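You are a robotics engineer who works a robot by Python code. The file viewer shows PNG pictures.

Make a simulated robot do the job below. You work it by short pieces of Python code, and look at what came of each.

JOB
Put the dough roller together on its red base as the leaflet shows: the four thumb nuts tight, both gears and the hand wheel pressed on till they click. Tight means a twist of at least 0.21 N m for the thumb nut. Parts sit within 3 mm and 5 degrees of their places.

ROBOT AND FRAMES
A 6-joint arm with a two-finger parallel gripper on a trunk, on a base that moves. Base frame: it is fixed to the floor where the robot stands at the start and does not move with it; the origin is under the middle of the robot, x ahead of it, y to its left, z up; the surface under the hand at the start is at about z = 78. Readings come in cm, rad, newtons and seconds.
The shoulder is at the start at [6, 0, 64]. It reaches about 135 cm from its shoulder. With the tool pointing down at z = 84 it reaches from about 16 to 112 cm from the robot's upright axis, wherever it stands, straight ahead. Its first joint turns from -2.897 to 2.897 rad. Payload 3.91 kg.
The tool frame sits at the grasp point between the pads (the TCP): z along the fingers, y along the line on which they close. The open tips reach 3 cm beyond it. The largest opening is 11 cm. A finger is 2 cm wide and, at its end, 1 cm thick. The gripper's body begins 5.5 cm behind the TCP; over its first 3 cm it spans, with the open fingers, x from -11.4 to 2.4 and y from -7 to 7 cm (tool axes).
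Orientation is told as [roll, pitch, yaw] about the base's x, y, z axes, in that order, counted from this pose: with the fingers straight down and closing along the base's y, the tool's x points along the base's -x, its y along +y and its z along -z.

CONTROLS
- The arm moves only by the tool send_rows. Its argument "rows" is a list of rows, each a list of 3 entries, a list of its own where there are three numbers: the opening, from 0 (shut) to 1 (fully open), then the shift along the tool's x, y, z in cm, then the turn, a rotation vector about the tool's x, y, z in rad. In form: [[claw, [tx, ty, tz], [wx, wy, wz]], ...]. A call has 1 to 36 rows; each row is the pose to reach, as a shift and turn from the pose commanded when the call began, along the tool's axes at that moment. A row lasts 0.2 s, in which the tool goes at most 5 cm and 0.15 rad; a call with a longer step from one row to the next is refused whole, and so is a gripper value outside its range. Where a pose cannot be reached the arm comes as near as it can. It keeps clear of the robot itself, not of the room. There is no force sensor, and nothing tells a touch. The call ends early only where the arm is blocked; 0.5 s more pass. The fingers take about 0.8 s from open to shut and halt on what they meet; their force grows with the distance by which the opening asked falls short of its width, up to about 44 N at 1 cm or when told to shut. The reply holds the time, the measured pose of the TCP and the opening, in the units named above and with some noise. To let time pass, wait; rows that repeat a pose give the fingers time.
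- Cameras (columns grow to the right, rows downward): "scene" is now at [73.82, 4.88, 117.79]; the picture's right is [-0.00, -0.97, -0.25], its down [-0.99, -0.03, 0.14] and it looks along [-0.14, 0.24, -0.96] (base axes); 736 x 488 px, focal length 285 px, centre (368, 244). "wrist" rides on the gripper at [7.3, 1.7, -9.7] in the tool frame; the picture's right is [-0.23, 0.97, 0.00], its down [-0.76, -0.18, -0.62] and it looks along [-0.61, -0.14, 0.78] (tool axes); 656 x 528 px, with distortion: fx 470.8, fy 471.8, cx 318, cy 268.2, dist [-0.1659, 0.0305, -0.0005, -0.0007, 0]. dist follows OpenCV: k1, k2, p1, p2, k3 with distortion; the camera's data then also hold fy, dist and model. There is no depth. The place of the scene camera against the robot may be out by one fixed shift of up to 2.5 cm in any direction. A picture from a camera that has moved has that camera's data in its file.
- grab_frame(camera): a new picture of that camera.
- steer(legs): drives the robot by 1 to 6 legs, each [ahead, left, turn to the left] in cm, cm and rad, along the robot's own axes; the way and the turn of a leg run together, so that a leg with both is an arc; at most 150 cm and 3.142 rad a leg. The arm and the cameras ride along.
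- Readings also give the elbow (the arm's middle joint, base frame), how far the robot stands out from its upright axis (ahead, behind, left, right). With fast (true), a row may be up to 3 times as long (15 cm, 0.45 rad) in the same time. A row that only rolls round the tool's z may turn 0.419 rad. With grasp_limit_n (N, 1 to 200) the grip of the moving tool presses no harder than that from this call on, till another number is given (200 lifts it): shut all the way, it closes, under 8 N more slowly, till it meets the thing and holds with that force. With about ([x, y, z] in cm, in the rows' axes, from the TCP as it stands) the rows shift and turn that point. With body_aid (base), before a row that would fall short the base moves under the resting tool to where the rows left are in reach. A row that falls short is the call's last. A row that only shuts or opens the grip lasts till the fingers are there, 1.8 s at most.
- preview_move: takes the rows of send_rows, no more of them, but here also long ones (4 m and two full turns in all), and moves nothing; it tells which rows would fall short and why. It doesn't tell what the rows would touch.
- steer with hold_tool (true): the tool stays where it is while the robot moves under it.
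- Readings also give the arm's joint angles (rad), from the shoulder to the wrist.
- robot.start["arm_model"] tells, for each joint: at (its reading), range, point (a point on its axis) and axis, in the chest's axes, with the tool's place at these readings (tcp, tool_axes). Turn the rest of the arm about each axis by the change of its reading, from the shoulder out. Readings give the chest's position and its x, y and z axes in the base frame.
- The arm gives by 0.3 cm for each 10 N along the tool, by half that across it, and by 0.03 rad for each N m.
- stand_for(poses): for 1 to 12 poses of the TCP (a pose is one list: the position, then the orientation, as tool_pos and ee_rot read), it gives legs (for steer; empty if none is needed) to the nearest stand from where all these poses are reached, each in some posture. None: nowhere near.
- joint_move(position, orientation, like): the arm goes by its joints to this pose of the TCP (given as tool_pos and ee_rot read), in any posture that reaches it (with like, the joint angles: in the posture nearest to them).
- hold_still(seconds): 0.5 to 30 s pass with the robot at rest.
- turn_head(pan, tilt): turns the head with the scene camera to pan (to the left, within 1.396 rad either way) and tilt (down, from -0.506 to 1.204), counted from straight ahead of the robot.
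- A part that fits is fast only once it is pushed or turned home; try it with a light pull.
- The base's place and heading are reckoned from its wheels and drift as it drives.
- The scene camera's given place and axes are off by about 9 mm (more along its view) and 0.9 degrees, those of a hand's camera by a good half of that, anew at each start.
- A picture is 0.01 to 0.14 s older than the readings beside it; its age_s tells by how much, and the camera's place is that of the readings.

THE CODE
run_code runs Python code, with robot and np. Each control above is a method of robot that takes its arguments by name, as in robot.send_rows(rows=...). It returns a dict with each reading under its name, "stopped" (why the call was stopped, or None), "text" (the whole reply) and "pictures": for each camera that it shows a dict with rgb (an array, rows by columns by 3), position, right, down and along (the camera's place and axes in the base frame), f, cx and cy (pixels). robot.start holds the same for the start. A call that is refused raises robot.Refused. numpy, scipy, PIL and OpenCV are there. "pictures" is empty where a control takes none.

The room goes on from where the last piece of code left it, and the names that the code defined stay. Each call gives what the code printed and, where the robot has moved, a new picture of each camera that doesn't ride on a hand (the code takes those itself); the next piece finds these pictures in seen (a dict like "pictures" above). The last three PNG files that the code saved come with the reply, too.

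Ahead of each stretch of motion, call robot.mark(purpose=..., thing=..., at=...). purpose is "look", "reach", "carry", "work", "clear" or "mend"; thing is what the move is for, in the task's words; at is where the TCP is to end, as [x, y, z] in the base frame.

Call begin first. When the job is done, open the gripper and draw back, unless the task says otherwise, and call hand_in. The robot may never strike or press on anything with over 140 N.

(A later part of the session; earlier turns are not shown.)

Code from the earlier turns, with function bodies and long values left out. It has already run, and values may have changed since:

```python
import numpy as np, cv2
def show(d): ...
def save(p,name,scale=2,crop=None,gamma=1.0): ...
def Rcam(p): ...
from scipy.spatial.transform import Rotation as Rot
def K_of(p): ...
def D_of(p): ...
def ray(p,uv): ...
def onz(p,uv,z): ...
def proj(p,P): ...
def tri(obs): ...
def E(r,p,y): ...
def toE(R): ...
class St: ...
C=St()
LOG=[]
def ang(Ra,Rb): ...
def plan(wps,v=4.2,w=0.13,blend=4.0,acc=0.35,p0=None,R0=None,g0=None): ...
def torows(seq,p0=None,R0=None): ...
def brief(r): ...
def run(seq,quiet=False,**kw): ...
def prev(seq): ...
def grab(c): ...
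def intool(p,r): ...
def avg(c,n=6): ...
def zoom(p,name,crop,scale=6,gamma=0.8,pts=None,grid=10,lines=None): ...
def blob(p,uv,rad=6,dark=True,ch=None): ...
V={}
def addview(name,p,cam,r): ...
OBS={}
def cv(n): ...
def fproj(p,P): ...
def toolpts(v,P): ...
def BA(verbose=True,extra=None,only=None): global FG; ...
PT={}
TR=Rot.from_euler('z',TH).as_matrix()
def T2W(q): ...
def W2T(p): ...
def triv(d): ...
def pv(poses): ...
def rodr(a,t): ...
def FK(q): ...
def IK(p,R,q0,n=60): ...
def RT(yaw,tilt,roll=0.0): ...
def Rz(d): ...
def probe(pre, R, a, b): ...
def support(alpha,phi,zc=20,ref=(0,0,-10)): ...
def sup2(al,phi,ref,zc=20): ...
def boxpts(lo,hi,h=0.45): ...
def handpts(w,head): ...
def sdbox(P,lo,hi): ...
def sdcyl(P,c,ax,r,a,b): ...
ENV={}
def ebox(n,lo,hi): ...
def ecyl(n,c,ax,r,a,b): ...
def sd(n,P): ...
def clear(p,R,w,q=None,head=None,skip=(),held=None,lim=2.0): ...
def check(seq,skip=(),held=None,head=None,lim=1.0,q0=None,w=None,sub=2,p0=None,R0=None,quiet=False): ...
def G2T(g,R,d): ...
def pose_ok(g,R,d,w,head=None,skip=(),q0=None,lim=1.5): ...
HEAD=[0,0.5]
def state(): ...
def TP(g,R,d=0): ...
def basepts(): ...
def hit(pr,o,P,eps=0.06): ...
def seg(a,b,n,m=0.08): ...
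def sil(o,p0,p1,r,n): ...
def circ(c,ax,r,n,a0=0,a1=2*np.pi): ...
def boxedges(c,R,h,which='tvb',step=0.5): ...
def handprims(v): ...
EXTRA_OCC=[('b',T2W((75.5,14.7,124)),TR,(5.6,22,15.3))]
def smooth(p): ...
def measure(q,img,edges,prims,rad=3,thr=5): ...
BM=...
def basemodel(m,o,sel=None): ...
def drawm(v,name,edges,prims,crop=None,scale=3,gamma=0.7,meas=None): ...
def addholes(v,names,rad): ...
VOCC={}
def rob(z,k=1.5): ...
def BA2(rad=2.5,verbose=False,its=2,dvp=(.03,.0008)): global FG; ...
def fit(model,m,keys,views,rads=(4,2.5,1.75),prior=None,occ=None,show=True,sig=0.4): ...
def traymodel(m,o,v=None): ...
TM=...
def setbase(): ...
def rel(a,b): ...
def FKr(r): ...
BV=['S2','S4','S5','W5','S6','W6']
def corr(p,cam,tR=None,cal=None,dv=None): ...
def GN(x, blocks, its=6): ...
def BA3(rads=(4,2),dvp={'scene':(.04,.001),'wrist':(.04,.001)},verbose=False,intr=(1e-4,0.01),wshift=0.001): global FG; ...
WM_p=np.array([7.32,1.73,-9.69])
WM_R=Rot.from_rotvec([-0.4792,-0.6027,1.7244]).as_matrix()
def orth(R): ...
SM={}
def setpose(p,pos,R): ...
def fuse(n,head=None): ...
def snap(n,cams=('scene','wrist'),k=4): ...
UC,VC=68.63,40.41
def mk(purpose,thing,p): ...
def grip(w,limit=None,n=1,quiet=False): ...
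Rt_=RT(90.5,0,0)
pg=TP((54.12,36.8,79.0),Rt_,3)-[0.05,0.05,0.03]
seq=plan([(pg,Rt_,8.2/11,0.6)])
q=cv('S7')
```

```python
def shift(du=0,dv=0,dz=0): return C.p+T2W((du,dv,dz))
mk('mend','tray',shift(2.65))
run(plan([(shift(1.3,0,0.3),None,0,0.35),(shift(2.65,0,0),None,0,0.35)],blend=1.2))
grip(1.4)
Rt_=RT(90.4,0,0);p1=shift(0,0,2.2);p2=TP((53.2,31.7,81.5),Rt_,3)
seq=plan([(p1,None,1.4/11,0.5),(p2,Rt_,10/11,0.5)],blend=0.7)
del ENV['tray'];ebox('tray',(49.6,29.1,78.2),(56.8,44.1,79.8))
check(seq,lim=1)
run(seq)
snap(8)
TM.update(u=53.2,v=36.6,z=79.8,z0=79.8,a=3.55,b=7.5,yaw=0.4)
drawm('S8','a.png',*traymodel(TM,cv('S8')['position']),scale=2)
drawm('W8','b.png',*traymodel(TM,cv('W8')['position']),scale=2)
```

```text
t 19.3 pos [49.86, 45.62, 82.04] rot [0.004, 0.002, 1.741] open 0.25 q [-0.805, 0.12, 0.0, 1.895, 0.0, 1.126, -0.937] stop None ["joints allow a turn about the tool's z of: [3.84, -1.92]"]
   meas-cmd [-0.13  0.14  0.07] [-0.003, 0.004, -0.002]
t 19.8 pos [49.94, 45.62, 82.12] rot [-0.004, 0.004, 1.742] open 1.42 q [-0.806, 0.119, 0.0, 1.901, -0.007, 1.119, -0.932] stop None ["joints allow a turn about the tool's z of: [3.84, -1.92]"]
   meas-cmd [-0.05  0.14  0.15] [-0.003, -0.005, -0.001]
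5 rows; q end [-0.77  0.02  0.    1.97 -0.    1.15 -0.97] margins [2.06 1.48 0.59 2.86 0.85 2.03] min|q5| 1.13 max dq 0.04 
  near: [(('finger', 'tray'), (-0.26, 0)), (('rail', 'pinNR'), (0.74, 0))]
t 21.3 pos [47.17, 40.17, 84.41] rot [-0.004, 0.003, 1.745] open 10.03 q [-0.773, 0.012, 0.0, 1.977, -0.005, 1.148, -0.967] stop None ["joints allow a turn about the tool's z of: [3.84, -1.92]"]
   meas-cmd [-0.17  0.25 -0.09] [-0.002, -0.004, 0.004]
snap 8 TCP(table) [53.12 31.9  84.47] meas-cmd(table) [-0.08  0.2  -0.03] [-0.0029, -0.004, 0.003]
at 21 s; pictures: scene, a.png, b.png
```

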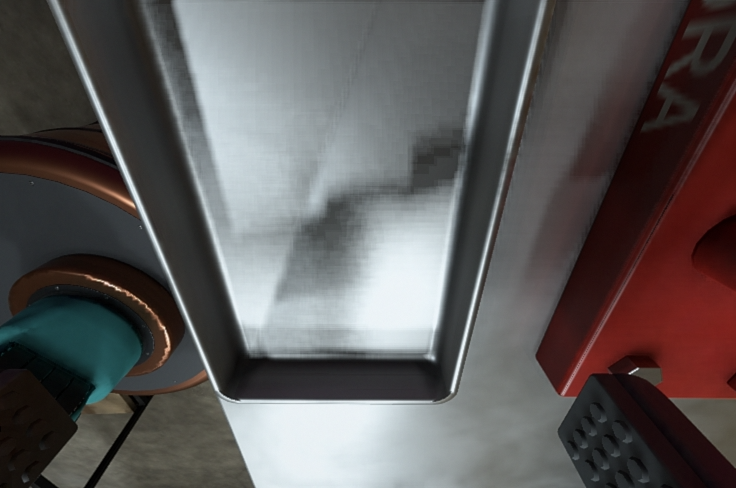

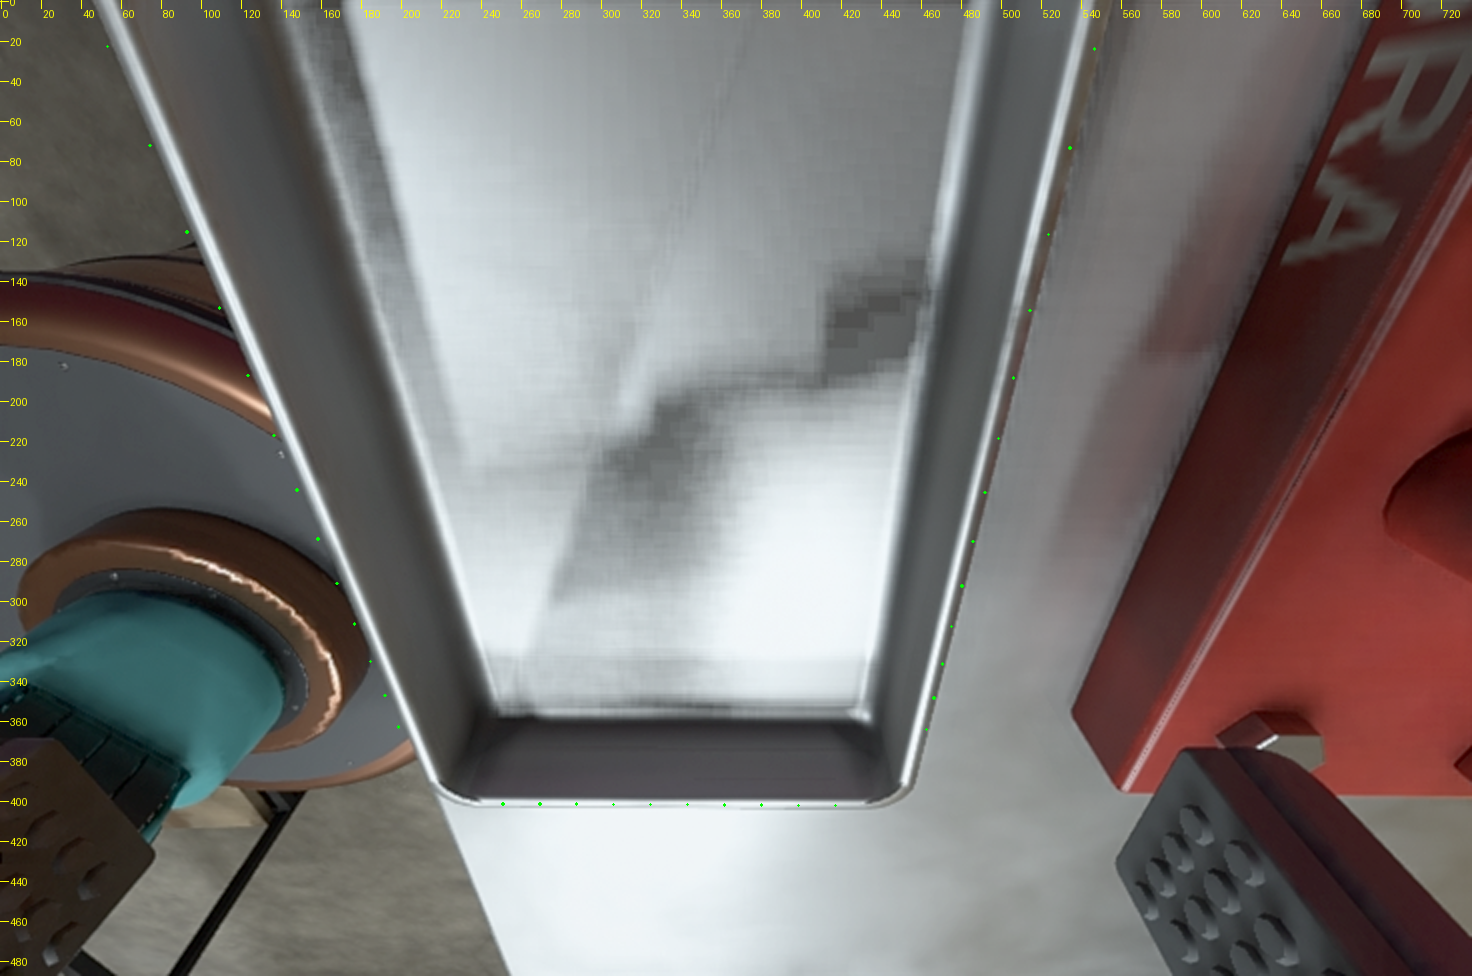

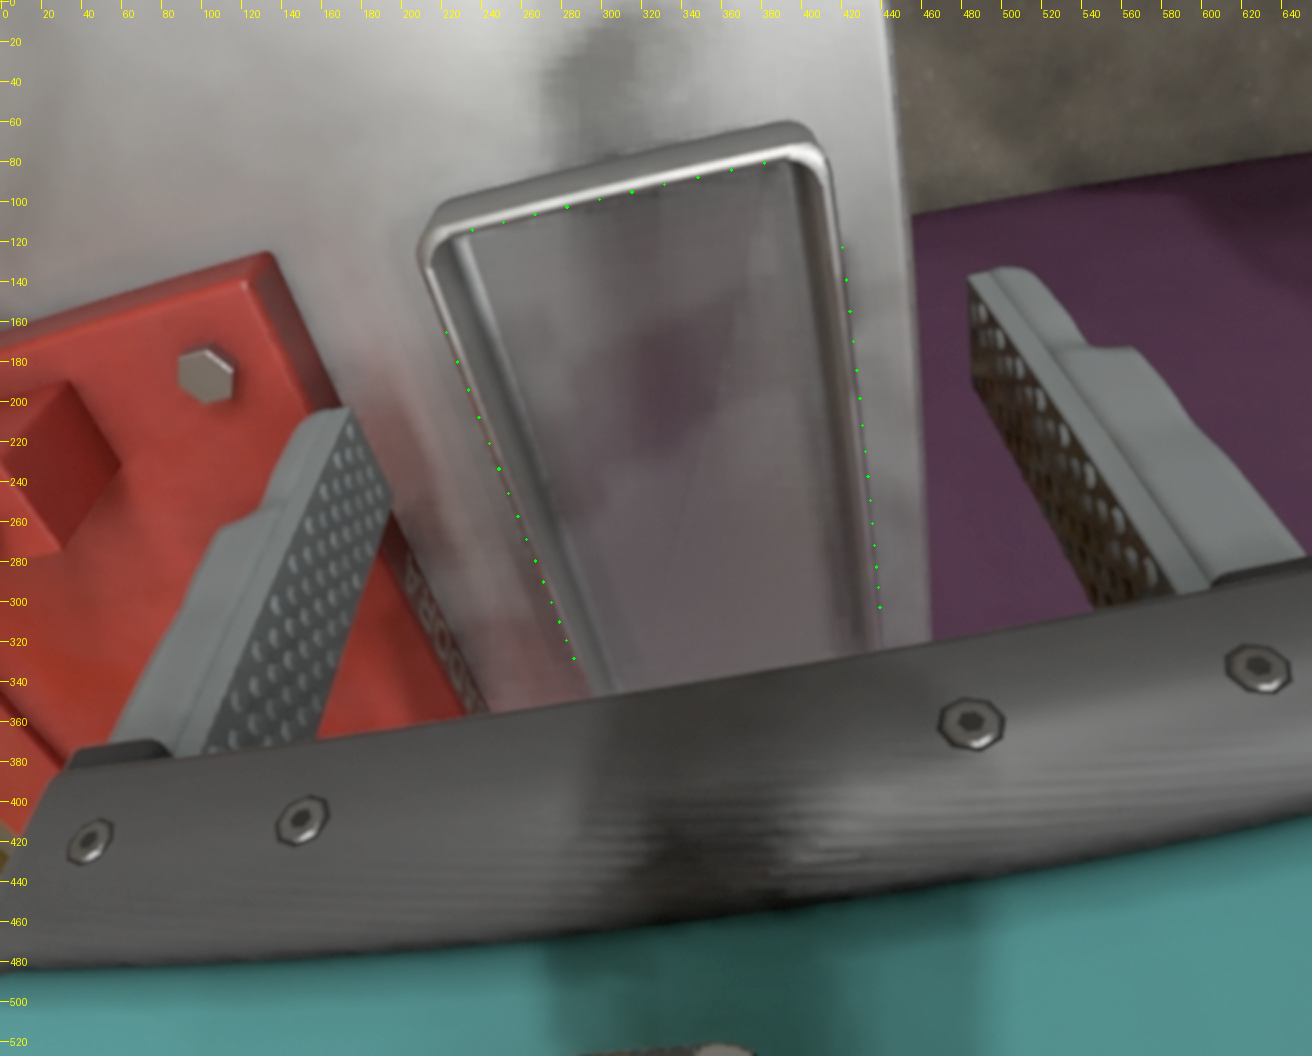

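```python
mk('reach','tray',shift(0.1,-0.3,-2.55))
r=run(plan([(shift(0.1,-0.3,-2.55),None,None,0.25)]))
err=np.array(r['tool_pos'])-C.p
snap(9,k=2);save(V['W9']['p'],'a.png',1)
if abs(err[2])<0.3:
    grip(0,20)
    snap(10);save(V['W10']['p'],'b.png',2)
```

```text
t 22.4 pos [47.38, 39.69, 82.0] rot [-0.002, 0.005, 1.745] open 10.03 q [-0.766, 0.026, 0.0, 2.009, -0.005, 1.105, -0.974] stop None ["joints allow a turn about the tool's z of: [3.84, -1.92]"]
   meas-cmd [-0.11  0.05  0.05] [-0.005, -0.003, 0.004]
snap 9 TCP(table) [53.26 31.47 82.05] meas-cmd(table) [-0.04  0.07  0.1 ] [-0.0049, -0.0023, 0.0028]
t 24.2 pos [47.36, 39.73, 81.95] rot [0.004, 0.004, 1.745] open 7.16 q [-0.766, 0.028, 0.0, 2.009, -0.003, 1.108, -0.976] stop None ["joints allow a turn about the tool's z of: [3.84, -1.92]"]
   meas-cmd [-0.13  0.09  0.  ] [-0.005, 0.003, 0.004]
snap 10 TCP(table) [53.25 31.51 81.99] meas-cmd(table) [-0.05  0.11  0.04] [-0.0045, 0.0026, 0.0032]
at 24 s; pictures: scene, a.png, b.png
```

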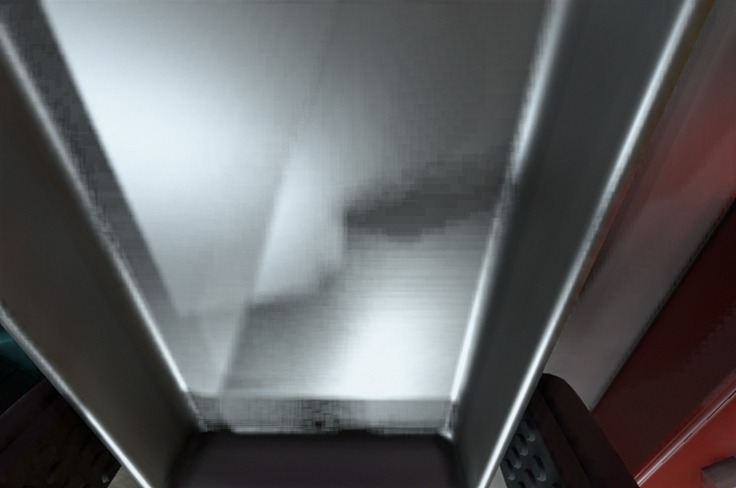

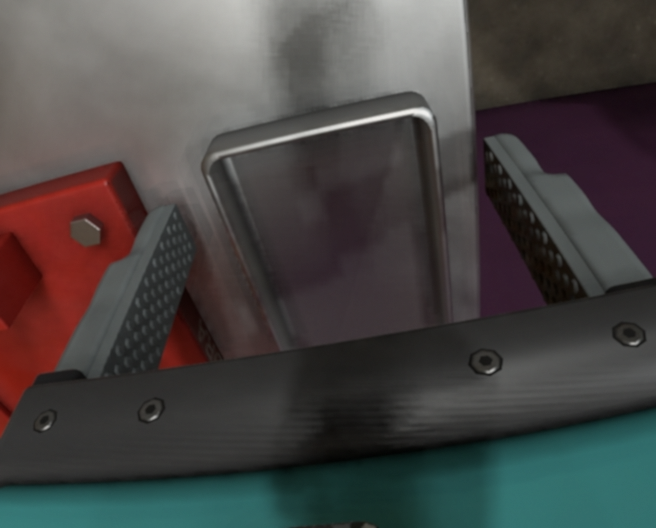

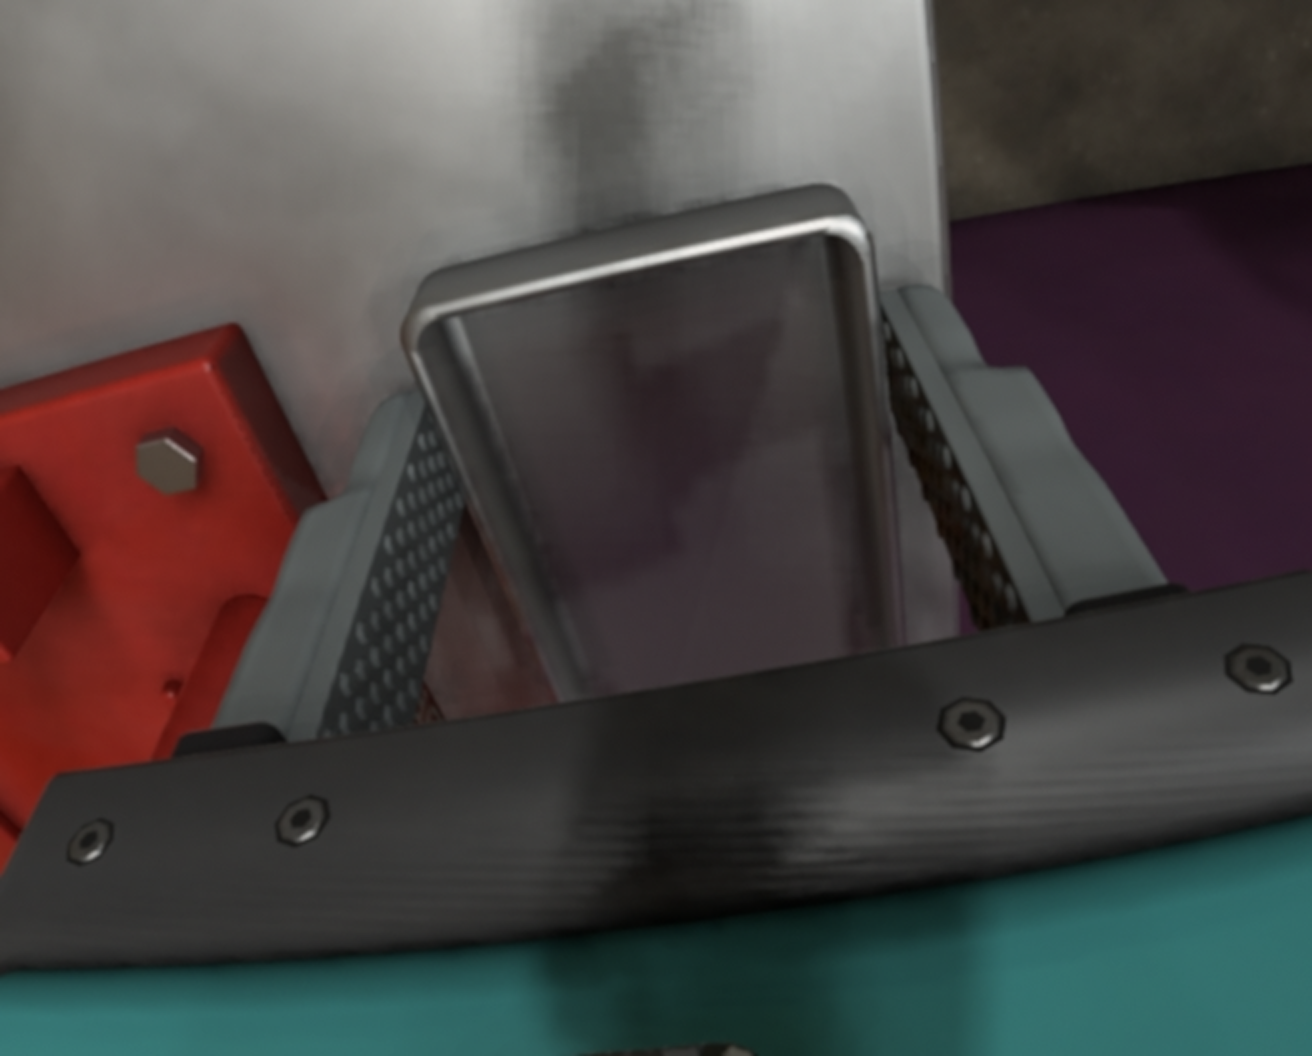

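```python
def tiltv(R,d): return TR@Rot.from_euler('y',-d,degrees=True).as_matrix()@TR.T@R
def tiltu(R,d): return TR@Rot.from_euler('x',d,degrees=True).as_matrix()@TR.T@R
for z in (79.6,79.7,79.8): print(z,W2T(onz(cv('S8'),(340,401.5),z)),W2T(onz(cv('W8'),(310,90),z)),W2T(onz(cv('W10'),(320,130),z)),'| before',W2T(onz(cv('S6'),(340,313.7),z)),W2T(onz(cv('W6'),(310,70),z)),W2T(onz(cv('W6'),(372,328),z)),W2T(onz(cv('S5'),(266,39.5),z)))
def held_from(lo,hi,p=None,R=None):
    p=C.mp if p is None else p;R=C.mR if R is None else R
    return (T2W(boxpts(lo,hi,0.5))-p)@R
Htray=held_from((49.65,28.95,78.2),(56.85,43.95,79.75))
del ENV['tray']
R0_=RT(90,0,0);vg=35.45
wp=[(TP((53.4,31.8,82),R0_,3),R0_),(TP((57,vg,90),tiltv(R0_,8),3),tiltv(R0_,8)),(TP((68.3,vg,89.9),tiltv(R0_,14),3),tiltv(R0_,14)),(TP((UC,vg,85),tiltv(R0_,10),3),tiltv(R0_,10),None,0.6),(TP((UC,vg,82.6),tiltv(R0_,5),3),tiltv(R0_,5),None,0.4)]
seq=plan(wp,blend=2.5);check(seq,held=Htray,w=7.2,lim=1.5)
```

```text
79.6 [53.4 28.8 79.6] [53.13 28.94 79.6 ] [53.01 29.01 79.6 ] | before [54.   34.23 79.6 ] [54.16 34.36 79.6 ] [54.1  49.25 79.6 ] [54.08 49.14 79.6 ]
79.7 [53.42 28.96 79.7 ] [53.12 28.91 79.7 ] [53.   28.97 79.7 ] | before [54.01 34.32 79.7 ] [54.16 34.33 79.7 ] [54.09 49.15 79.7 ] [54.09 49.09 79.7 ]
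79.8 [53.43 29.12 79.8 ] [53.11 28.88 79.8 ] [52.99 28.93 79.8 ] | before [54.03 34.41 79.8 ] [54.15 34.3  79.8 ] [54.08 49.04 79.8 ] [54.1  49.05 79.8 ]
12 rows; q end [-0.7   0.23  0.    1.7  -0.05  1.14 -1.01] margins [2.06 1.48 0.57 2.72 0.82 1.99] min|q5| 1.10 max dq 0.06 
  near: [(('cam', 'rodNR'), (-0.1, 11)), (('held', 'table'), (0.38, 0)), (('forearm', 'ledge'), (0.39, 11)), (('finger', 'postNR'), (0.41, 10)), (('finger', 'pinNR'), (0.66, 10)), (('wrist', 'ledge'), (0.79, 11)), (('held', 'pedR'), (0.88, 11)), (('held', 'pedL'), (0.89, 10)), (('finger', 'postFR'), (1.03, 11)), (('held', 'pinNR'), (1.04, 6)), (('held', 'pinNL'), (1.12, 6)), (('finger', 'table'), (1.2, 0)), (('finger', 'pinFR'), (1.45, 11))]
at 24 s; pictures: none, as the robot has not moved
```

```python
def ledgemodel(m,o,v=None):
    f=lambda u,v_,z:T2W((u,v_,z))
    return [seg(f(m['u'],m['v0']+1,m['z0']),f(m['u'],m['v1']-1,m['z0']),40),seg(f(m['u'],m['v0'],m['z0']),f(m['u'],m['v0'],m['z0']+1.7),6),seg(f(m['u'],m['v1'],m['z0']),f(m['u'],m['v1'],m['z0']+1.7),6)],[]
eo=EXTRA_OCC;EXTRA_OCC=[]
LM=fit(ledgemodel,dict(u=70.1,z0=108.8,v0=-7.1,v1=36.5),['u','z0','v0','v1'],['S2','S3','S4','W3'],rads=(6,3,2))
drawm('S4','a.png',*ledgemodel(LM,0),crop=(40,100,600,200),scale=3);drawm('W3','b.png',*ledgemodel(LM,0),crop=(100,0,600,140),scale=3)
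EXTRA_OCC=eo
ebox('ledge',(LM['u']-0.05,-7.2,LM['z0']-0.05),(81,LM['v1']+0.05,110.9))
vg=35.58
def Rtl(t,l=0): return tiltv(tiltu(R0_,-l),t)
def wpt(g,R,d=3,grip=None,sp=1): return (TP(g,R,d),R,grip,sp)
wp=[wpt((53.4,31.8,82),R0_),wpt((57,vg,90),Rtl(8)),wpt((68.3,vg,90),Rtl(14,2)),wpt((UC+.2,vg+.3,85.5),Rtl(11,3),sp=.6),wpt((UC+.3,vg+.3,83.3),Rtl(6.5,3),sp=.4)]
seq=plan(wp,blend=2.5);qe=check(seq,held=Htray,w=7.2,lim=1.5)
wp2=[wpt((UC+.35,vg+.3,82.4),Rtl(3.5,3),sp=.25),wpt((UC+.15,vg+.1,81.3),Rtl(1,1),sp=.25),wpt((UC,vg,80.4),Rtl(0,0),sp=.2)]
check(plan(wp2,blend=.5,p0=seq[-1][0],R0=seq[-1][1]),held=Htray,w=7.2,q0=qe,p0=seq[-1][0],R0=seq[-1][1])
```

```text
{'u': (70.274, 0.019), 'z0': (108.911, 0.017), 'v0': (-7.069, 0.025), 'v1': (36.871, 0.039)} [('S2', 51, 0.16), ('S3', 52, 0.16), ('S4', 52, 0.15), ('W3', 31, 0.12)]
11 rows; q end [-0.73  0.23  0.    1.68 -0.11  1.17 -0.96] margins [2.06 1.48 0.57 2.69 0.82 2.02] min|q5| 1.11 max dq 0.06 
  near: [(('held', 'table'), (0.43, 0)), (('held', 'pedL'), (0.48, 10)), (('forearm', 'ledge'), (0.65, 10)), (('cam', 'rodNR'), (0.75, 10)), (('finger', 'postNR'), (0.81, 9)), (('held', 'pinNL'), (0.86, 6)), (('held', 'pinNR'), (1.0, 6)), (('finger', 'postFR'), (1.01, 10)), (('finger', 'pinNR'), (1.04, 8)), (('wrist', 'ledge'), (1.05, 10)), (('held', 'rodNL'), (1.11, 9)), (('held', 'rodFL'), (1.18, 9)), (('finger', 'table'), (1.25, 0)), (('held', 'pedR'), (1.31, 10)), (('finger', 'pinFR'), (1.33, 10))]
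5 rows; q end [-0.69  0.27  0.    1.68 -0.    1.19 -1.04] margins [2.14 1.71 0.88 2.76 0.81 1.96] min|q5| 1.17 max dq 0.02 
  near: [(('cam', 'rodNR'), (-0.19, 2)), (('held', 'plate'), (-0.07, 4)), (('forearm', 'ledge'), (0.18, 1)), (('held', 'pedL'), (0.45, 1)), (('wrist', 'ledge'), (0.58, 1)), (('finger', 'postFR'), (0.7, 2)), (('finger', 'plate'), (0.75, 4)), (('finger', 'postNR'), (0.78, 4))]
at 24 s; pictures: a.png, b.png
```

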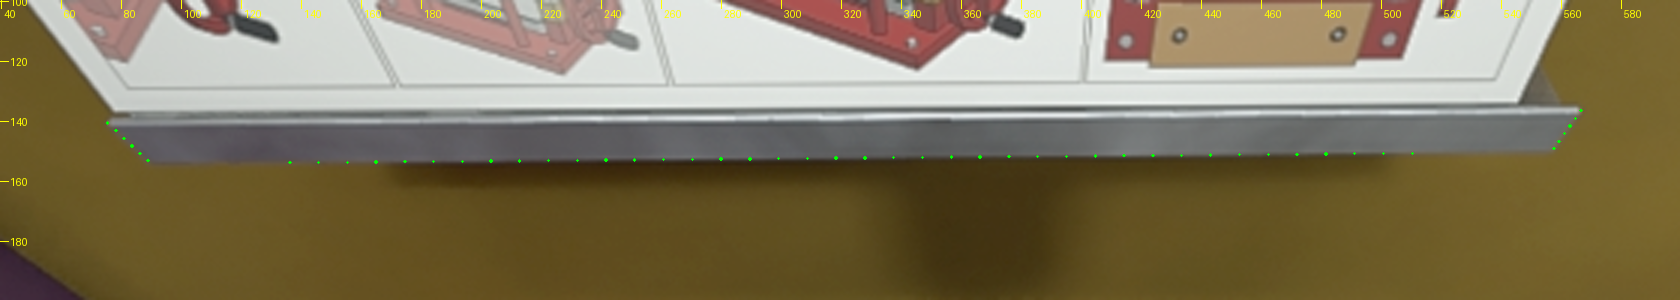

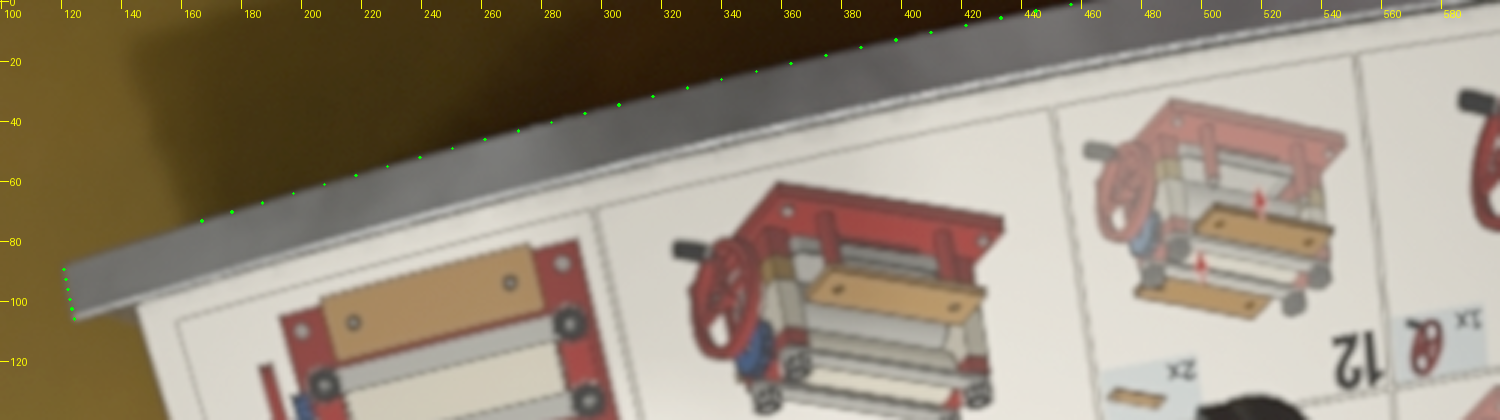

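```python
mk('carry','tray',TP((UC,vg,80.4),R0_,3))
r=run(seq);snap(11)
def heldmodel(base,ref):
    # wrap a world model so that it rides with the tool since view ref
    def f(m,o,v):
        R=V[v]['tR']@V[ref]['tR'].T;t=V[v]['tp']-R@V[ref]['tp'];e,pr=base(m,R.T@(o-t),v)
        return [(P@R.T+t,T@R.T) for P,T in e],[(('b',R@a[1]+t,R@a[2],a[3]) if a[0]=='b' else ('c',R@a[1]+t,R@a[2]+t,a[3])) for a in pr]
    return f
TM.update(u=53.25,v=36.33,z=79.68,z0=79.68,a=3.42,b=7.4,yaw=0.55)
hm=heldmodel(traymodel,'W10')
for v,n in(('S11','a.png'),('W11','b.png')):
    e,pr=basemodel(BM,cv(v)['position']);drawm(v,n,e+hm(TM,cv(v)['position'],v)[0],pr,scale=2)
```

```text
t 26.9 pos [61.86, 46.68, 86.31] rot [-0.114, 0.05, 1.727] open 7.15 q [-0.726, 0.225, 0.0, 1.682, -0.112, 1.164, -0.963] stop None ["joints allow a turn about the tool's z of: [3.84, -1.92]"]
   meas-cmd [ 0.04 -0.02  0.03] [0.002, -0.0, -0.001]
snap 11 TCP(table) [68.63 36.01 86.35] meas-cmd(table) [ 0.04 -0.02  0.07] [0.0024, -0.0002, 0.0006]
at 27 s; pictures: scene, a.png, b.png
```

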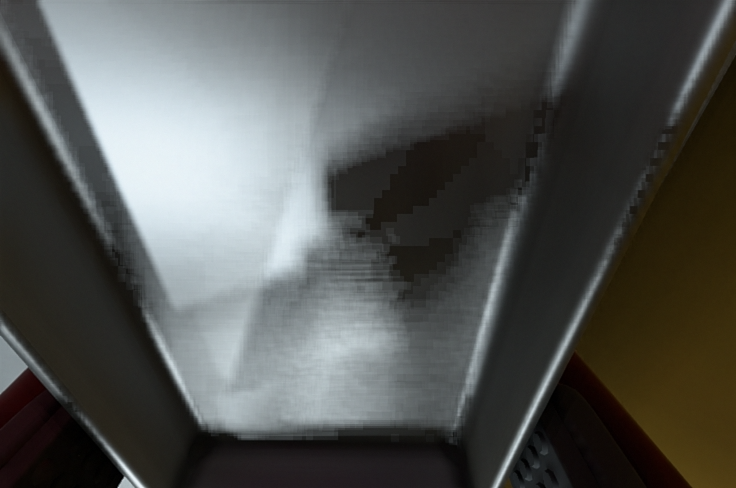

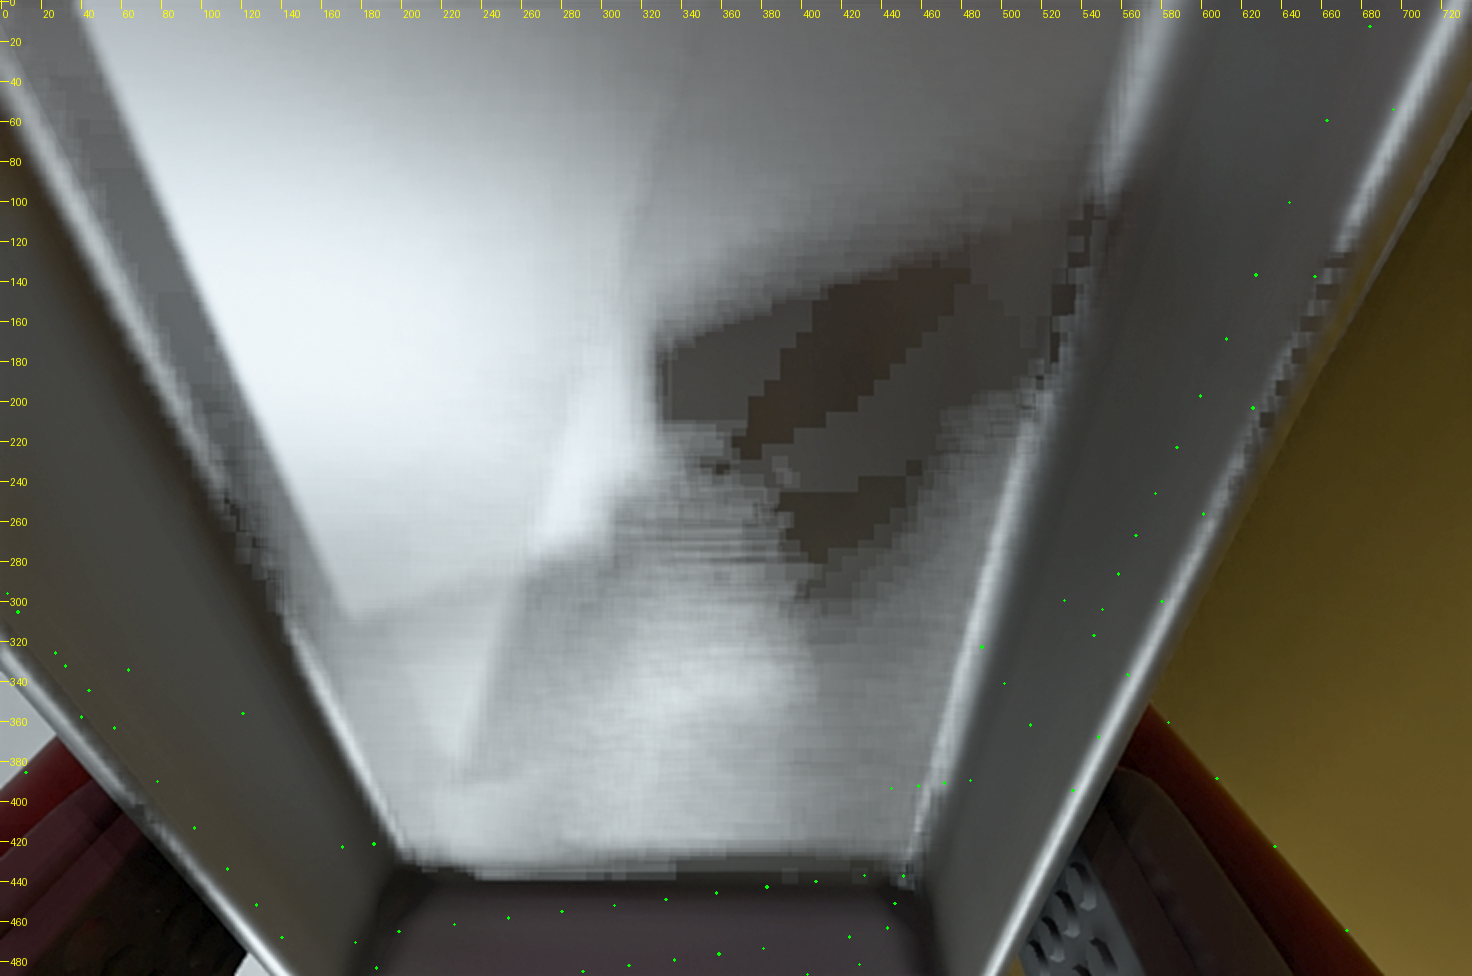

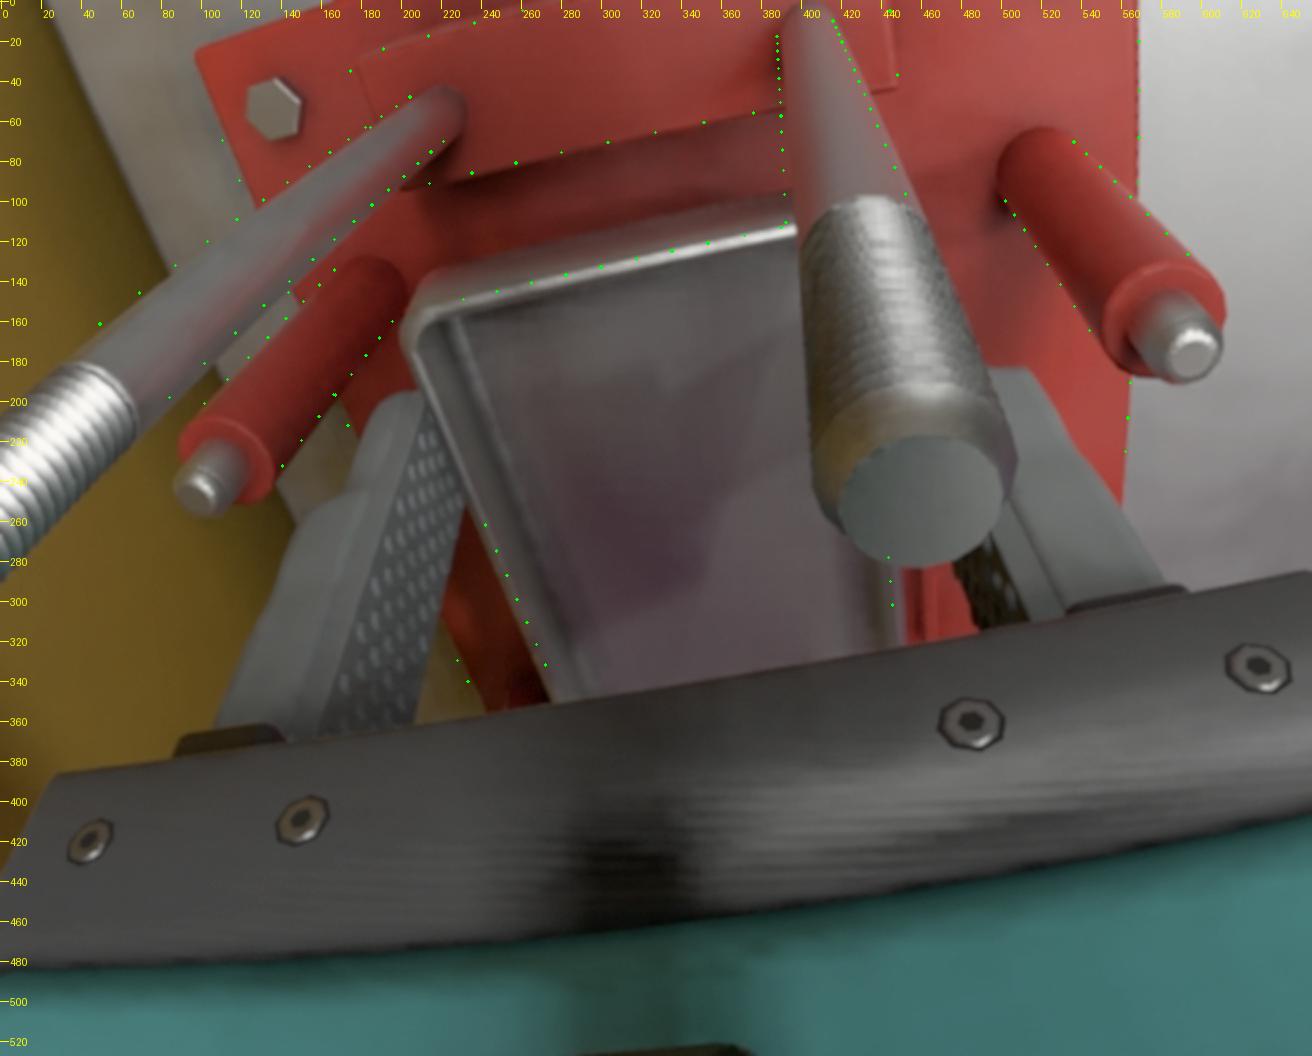

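```python
for k,uv in dict(rodNR=(461,250),pinNR=(595,174),pinFR=(100,245.5),scFR=(135.3,55.3)).items(): OBS[('W11',k)]=(np.array(uv,float),1.0)
BV.append('W11');VOCC['W11']=[('b',V['W11']['tp']+V['W11']['tR']@[-4.83,0,3.0],V['W11']['tR'],(7.7,3.7,0.9))]
BV+=['W8'];VOCC['W8']=[]
for k,uv in dict(scNR=(101,188),plNR=(121,141.5)).items(): OBS[('W8',k)]=(np.array(uv,float),1.0)
BA3(dvp={'scene':(.035,.001),'wrist':(.035,.001)},intr=(0.002,0.6))
print(W2T(PT['rodNR']),W2T(PT['pinNR']),W2T(PT['pinFR']))
UC,VC=BM['u'],BM['v'];setbase();vg=VC-4.83
wp2=[wpt((UC+.3,vg+.25,82.4),Rtl(3.5,3),sp=.2),wpt((UC+.1,vg+.08,81.3),Rtl(0.8,1),sp=.2),wpt((UC,vg,80.6),Rtl(0,0),sp=.15)]
r=run(plan(wp2,blend=.5));snap(12)
e,pr=basemodel(BM,cv('W12')['position']);drawm('W12','b.png',e+hm(TM,cv('W12')['position'],'W12')[0],pr,scale=2)
```

```text
cost 213.9
S0 p n32 med 0.07 dv [0.01 0.   0.  ] [ 0.1 -0.1  0. ]
S1 p n50 med 0.08 dv [ 0.01  0.   -0.  ] [ 0.2 -0.2 -0.5]
S2 p n54 med 0.07 e n257 med 0.51 dv [-0.03  0.    0.  ] [ 0.2 -0.6 -0.4]
S4 p n42 med 0.10 e n243 med 0.36 dv [ 0.    0.01 -0.01] [-0.2  0.2  0.2]
S5 p n28 med 0.15 e n133 med 1.03 dv [ 0.   -0.01 -0.  ] [-0.9 -0.1  0. ]
S6 p n4 med 0.20 e n14 med 0.72 dv [-0.02 -0.01 -0.03] [0.  0.6 0. ]
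W0 p n16 med 0.10 dv [0.02 0.01 0.  ] [ 0.2 -0.6  0.2]
W11 p n8 med 0.19 e n96 med 0.47 dv [ 0.02 -0.    0.04] [-0.  -0.2 -0.4]
W5 p n12 med 0.50 e n200 med 0.47 dv [0.01 0.02 0.01] [ 0.1 -0.4  0.2]
W6 p n4 med 0.14 e n19 med 0.61 dv [-0.03 -0.   -0.02] [-0.2  0.4  0.1]
W8 p n4 med 0.17 e n3 med 3.10 dv [ 0.02 -0.02  0.01] [-0.2 -0.3 -0.3]
finger [0.97 2.91 0.1 ] [1.0, -0.1, -0.0, 0.0, -0.2, 0.2, 0.3, -1.1, -0.6, -0.4, -0.5, 0.3, 0.7, 0.0, 0.7, 0.4, -0.4, -0.4, 0.4, 0.3, 0.7, -0.4, 0.1, 0.3, -0.1, -0.5, 0.7, -0.2, 0.1, -0.1, 0.4, -0.2, -0.8, 0.2, -0.6, 0.3, -0.2, -0.1, -0.0, 0.1, 0.5, -0.4, 0.5, 0.6]
scene [-0.1624, -0.3077, -1.2817, -0.0079, -0.007, -0.0043, 1.3175, 0.2238, -1.0765, 0.0009, -0.4279, -0.3431] 
  sd [0.0318, 0.0308, 0.0543, 0.0012, 0.001, 0.0009, 0.0307, 0.0307, 0.0479, 0.001, 0.2949, 0.3471]
wrist [-0.4205, 0.3346, -0.9245, -0.0047, -0.0003, 0.0039, 0.0, 0.0, 0.0, 0.0002, -0.0483, -0.0826] 
  sd [0.0195, 0.0352, 0.0568, 0.0015, 0.0015, 0.001, 0.001, 0.001, 0.001, 0.0014, 0.5737, 0.5762]
{'u': (68.591, 0.031), 'v': (40.423, 0.03), 'yaw': (0.033, 0.069), 'pa': (8.481, 0.023), 'pb': (11.489, 0.026), 'pz': (79.527, 0.065), 'ra': (2.799, 0.007), 'rb': (9.503, 0.016), 'rr': (0.399, 0.002), 'qa': (6.596, 0.013), 'qb': (6.003, 0.014), 'qr': (0.78, 0.004), 'da': (4.006, 0.017), 'db': (1.076, 0.007), 'dz': (82.479, 0.057)}
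[65.79 30.93 94.24] [61.97 34.4  87.15] [75.3  34.43 87.08]
t 28.6 pos [62.03, 46.26, 84.1] rot [-0.013, 0.001, 1.735] open 7.16 q [-0.695, 0.253, 0.0, 1.686, -0.009, 1.189, -1.037] stop None ["joints allow a turn about the tool's z of: [4.014, -1.92]"]
   meas-cmd [ 0.13 -0.    0.5 ] [0.001, -0.013, 0.001]
snap 12 TCP(table) [68.74 35.57 84.06] meas-cmd(table) [ 0.15 -0.02  0.46] [-0.002, -0.0131, 0.0016]
at 29 s; pictures: scene, b.png
```

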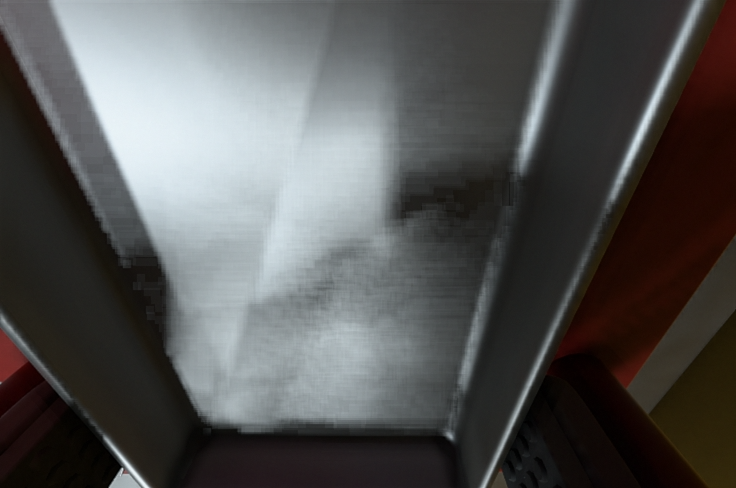

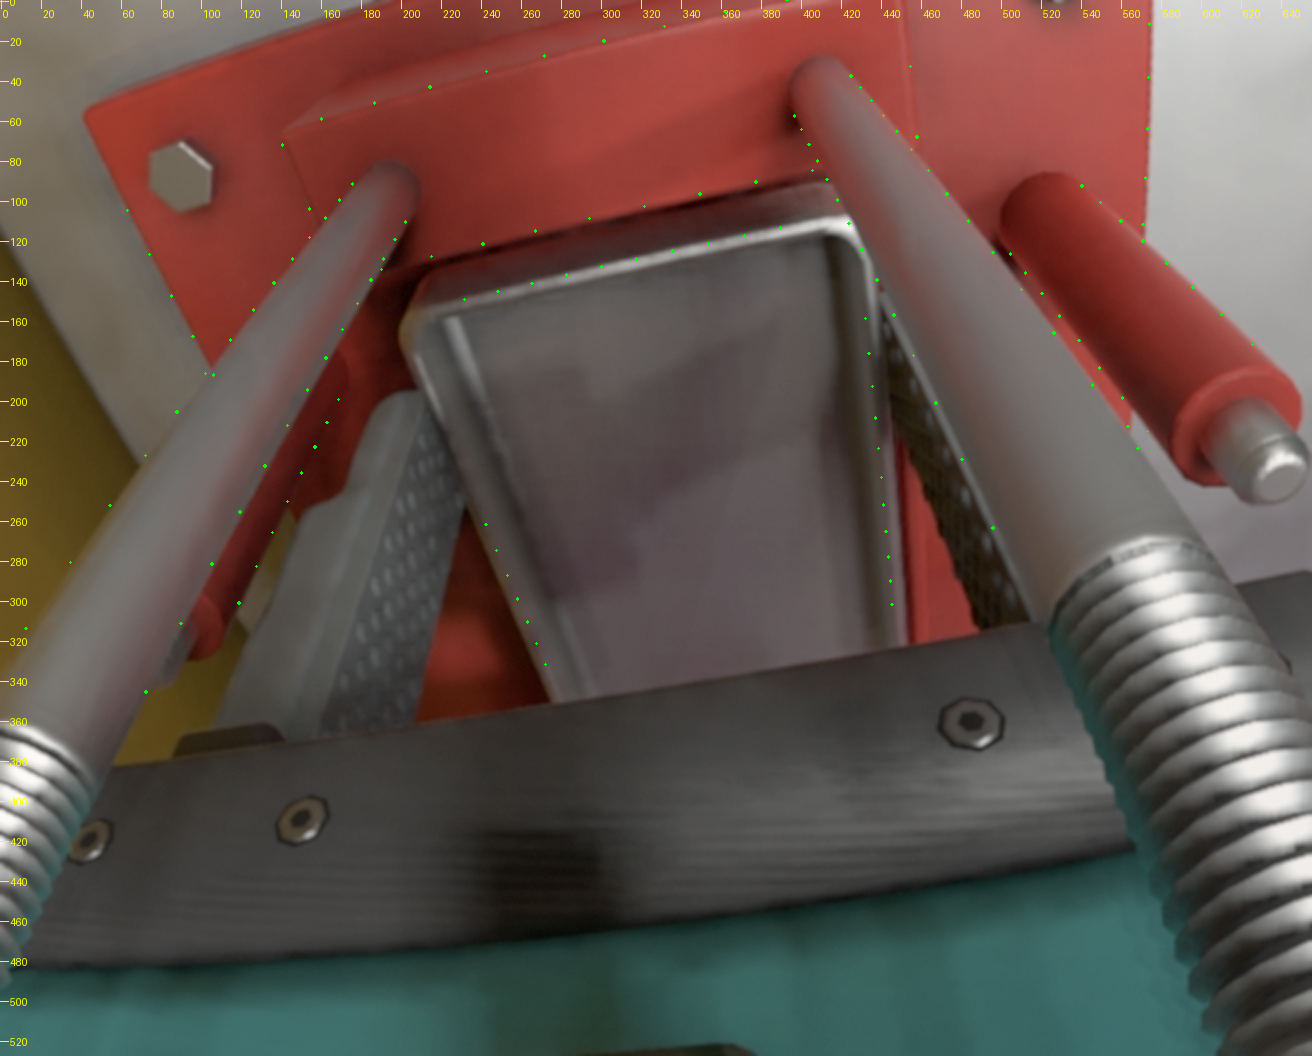

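```python
def railmodel(m,o,v=None):
    E_=[];Pm=[]
    for s in(-1,1):
        c=T2W((UC+m['du']+s*m['a'],VC,m['z']-m['h']/2));h=(m['w'],5,m['h']/2);Pm.append(('b',c,TR,h));E_+=boxedges(c,TR,h,'tb',(2,20,2))
    return E_,Pm+basemodel(BM,o)[1][1:]
RM=dict(du=0,a=3.9,z=80.1,h=0.55,w=0.12)
zoom(V['S6']['p'],'a.png',(590,200,700,320),9,0.7)
drawm('S5','b.png',*railmodel(RM,cv('S5')['position']),crop=(400,0,570,140),scale=8)
zoom(V['W12']['p'],'c.png',(400,180,540,340),8,0.7)
for uv in[(452,240),(452,320),(457,320)]: print([W2T(onz(cv('W12'),uv,z))[:2] for z in(79.6,80.1,81.7)])
for uv in[(619,299),(612,294),(735,62),(735,83)]: print(uv,[W2T(onz(cv('S6'),uv,z))[:2] for z in(79.6,80.1)])
```

```text
[array([64.65, 39.46]), array([64.73, 39.08]), array([65.01, 37.85])]
[array([64.88, 44.  ]), array([64.95, 43.47]), array([65.2 , 41.76])]
[array([64.65, 44.06]), array([64.73, 43.52]), array([65.01, 41.8 ])]
(619, 299) [array([65.05, 35.14]), array([64.49, 35.56])]
(612, 294) [array([64.67, 35.39]), array([64.13, 35.79])]
(735, 62) [array([64.62, 43.05]), array([64.09, 43.02])]
(735, 83) [array([64.92, 42.57]), array([64.37, 42.57])]
at 29 s; pictures: a.png, b.png, c.png
```

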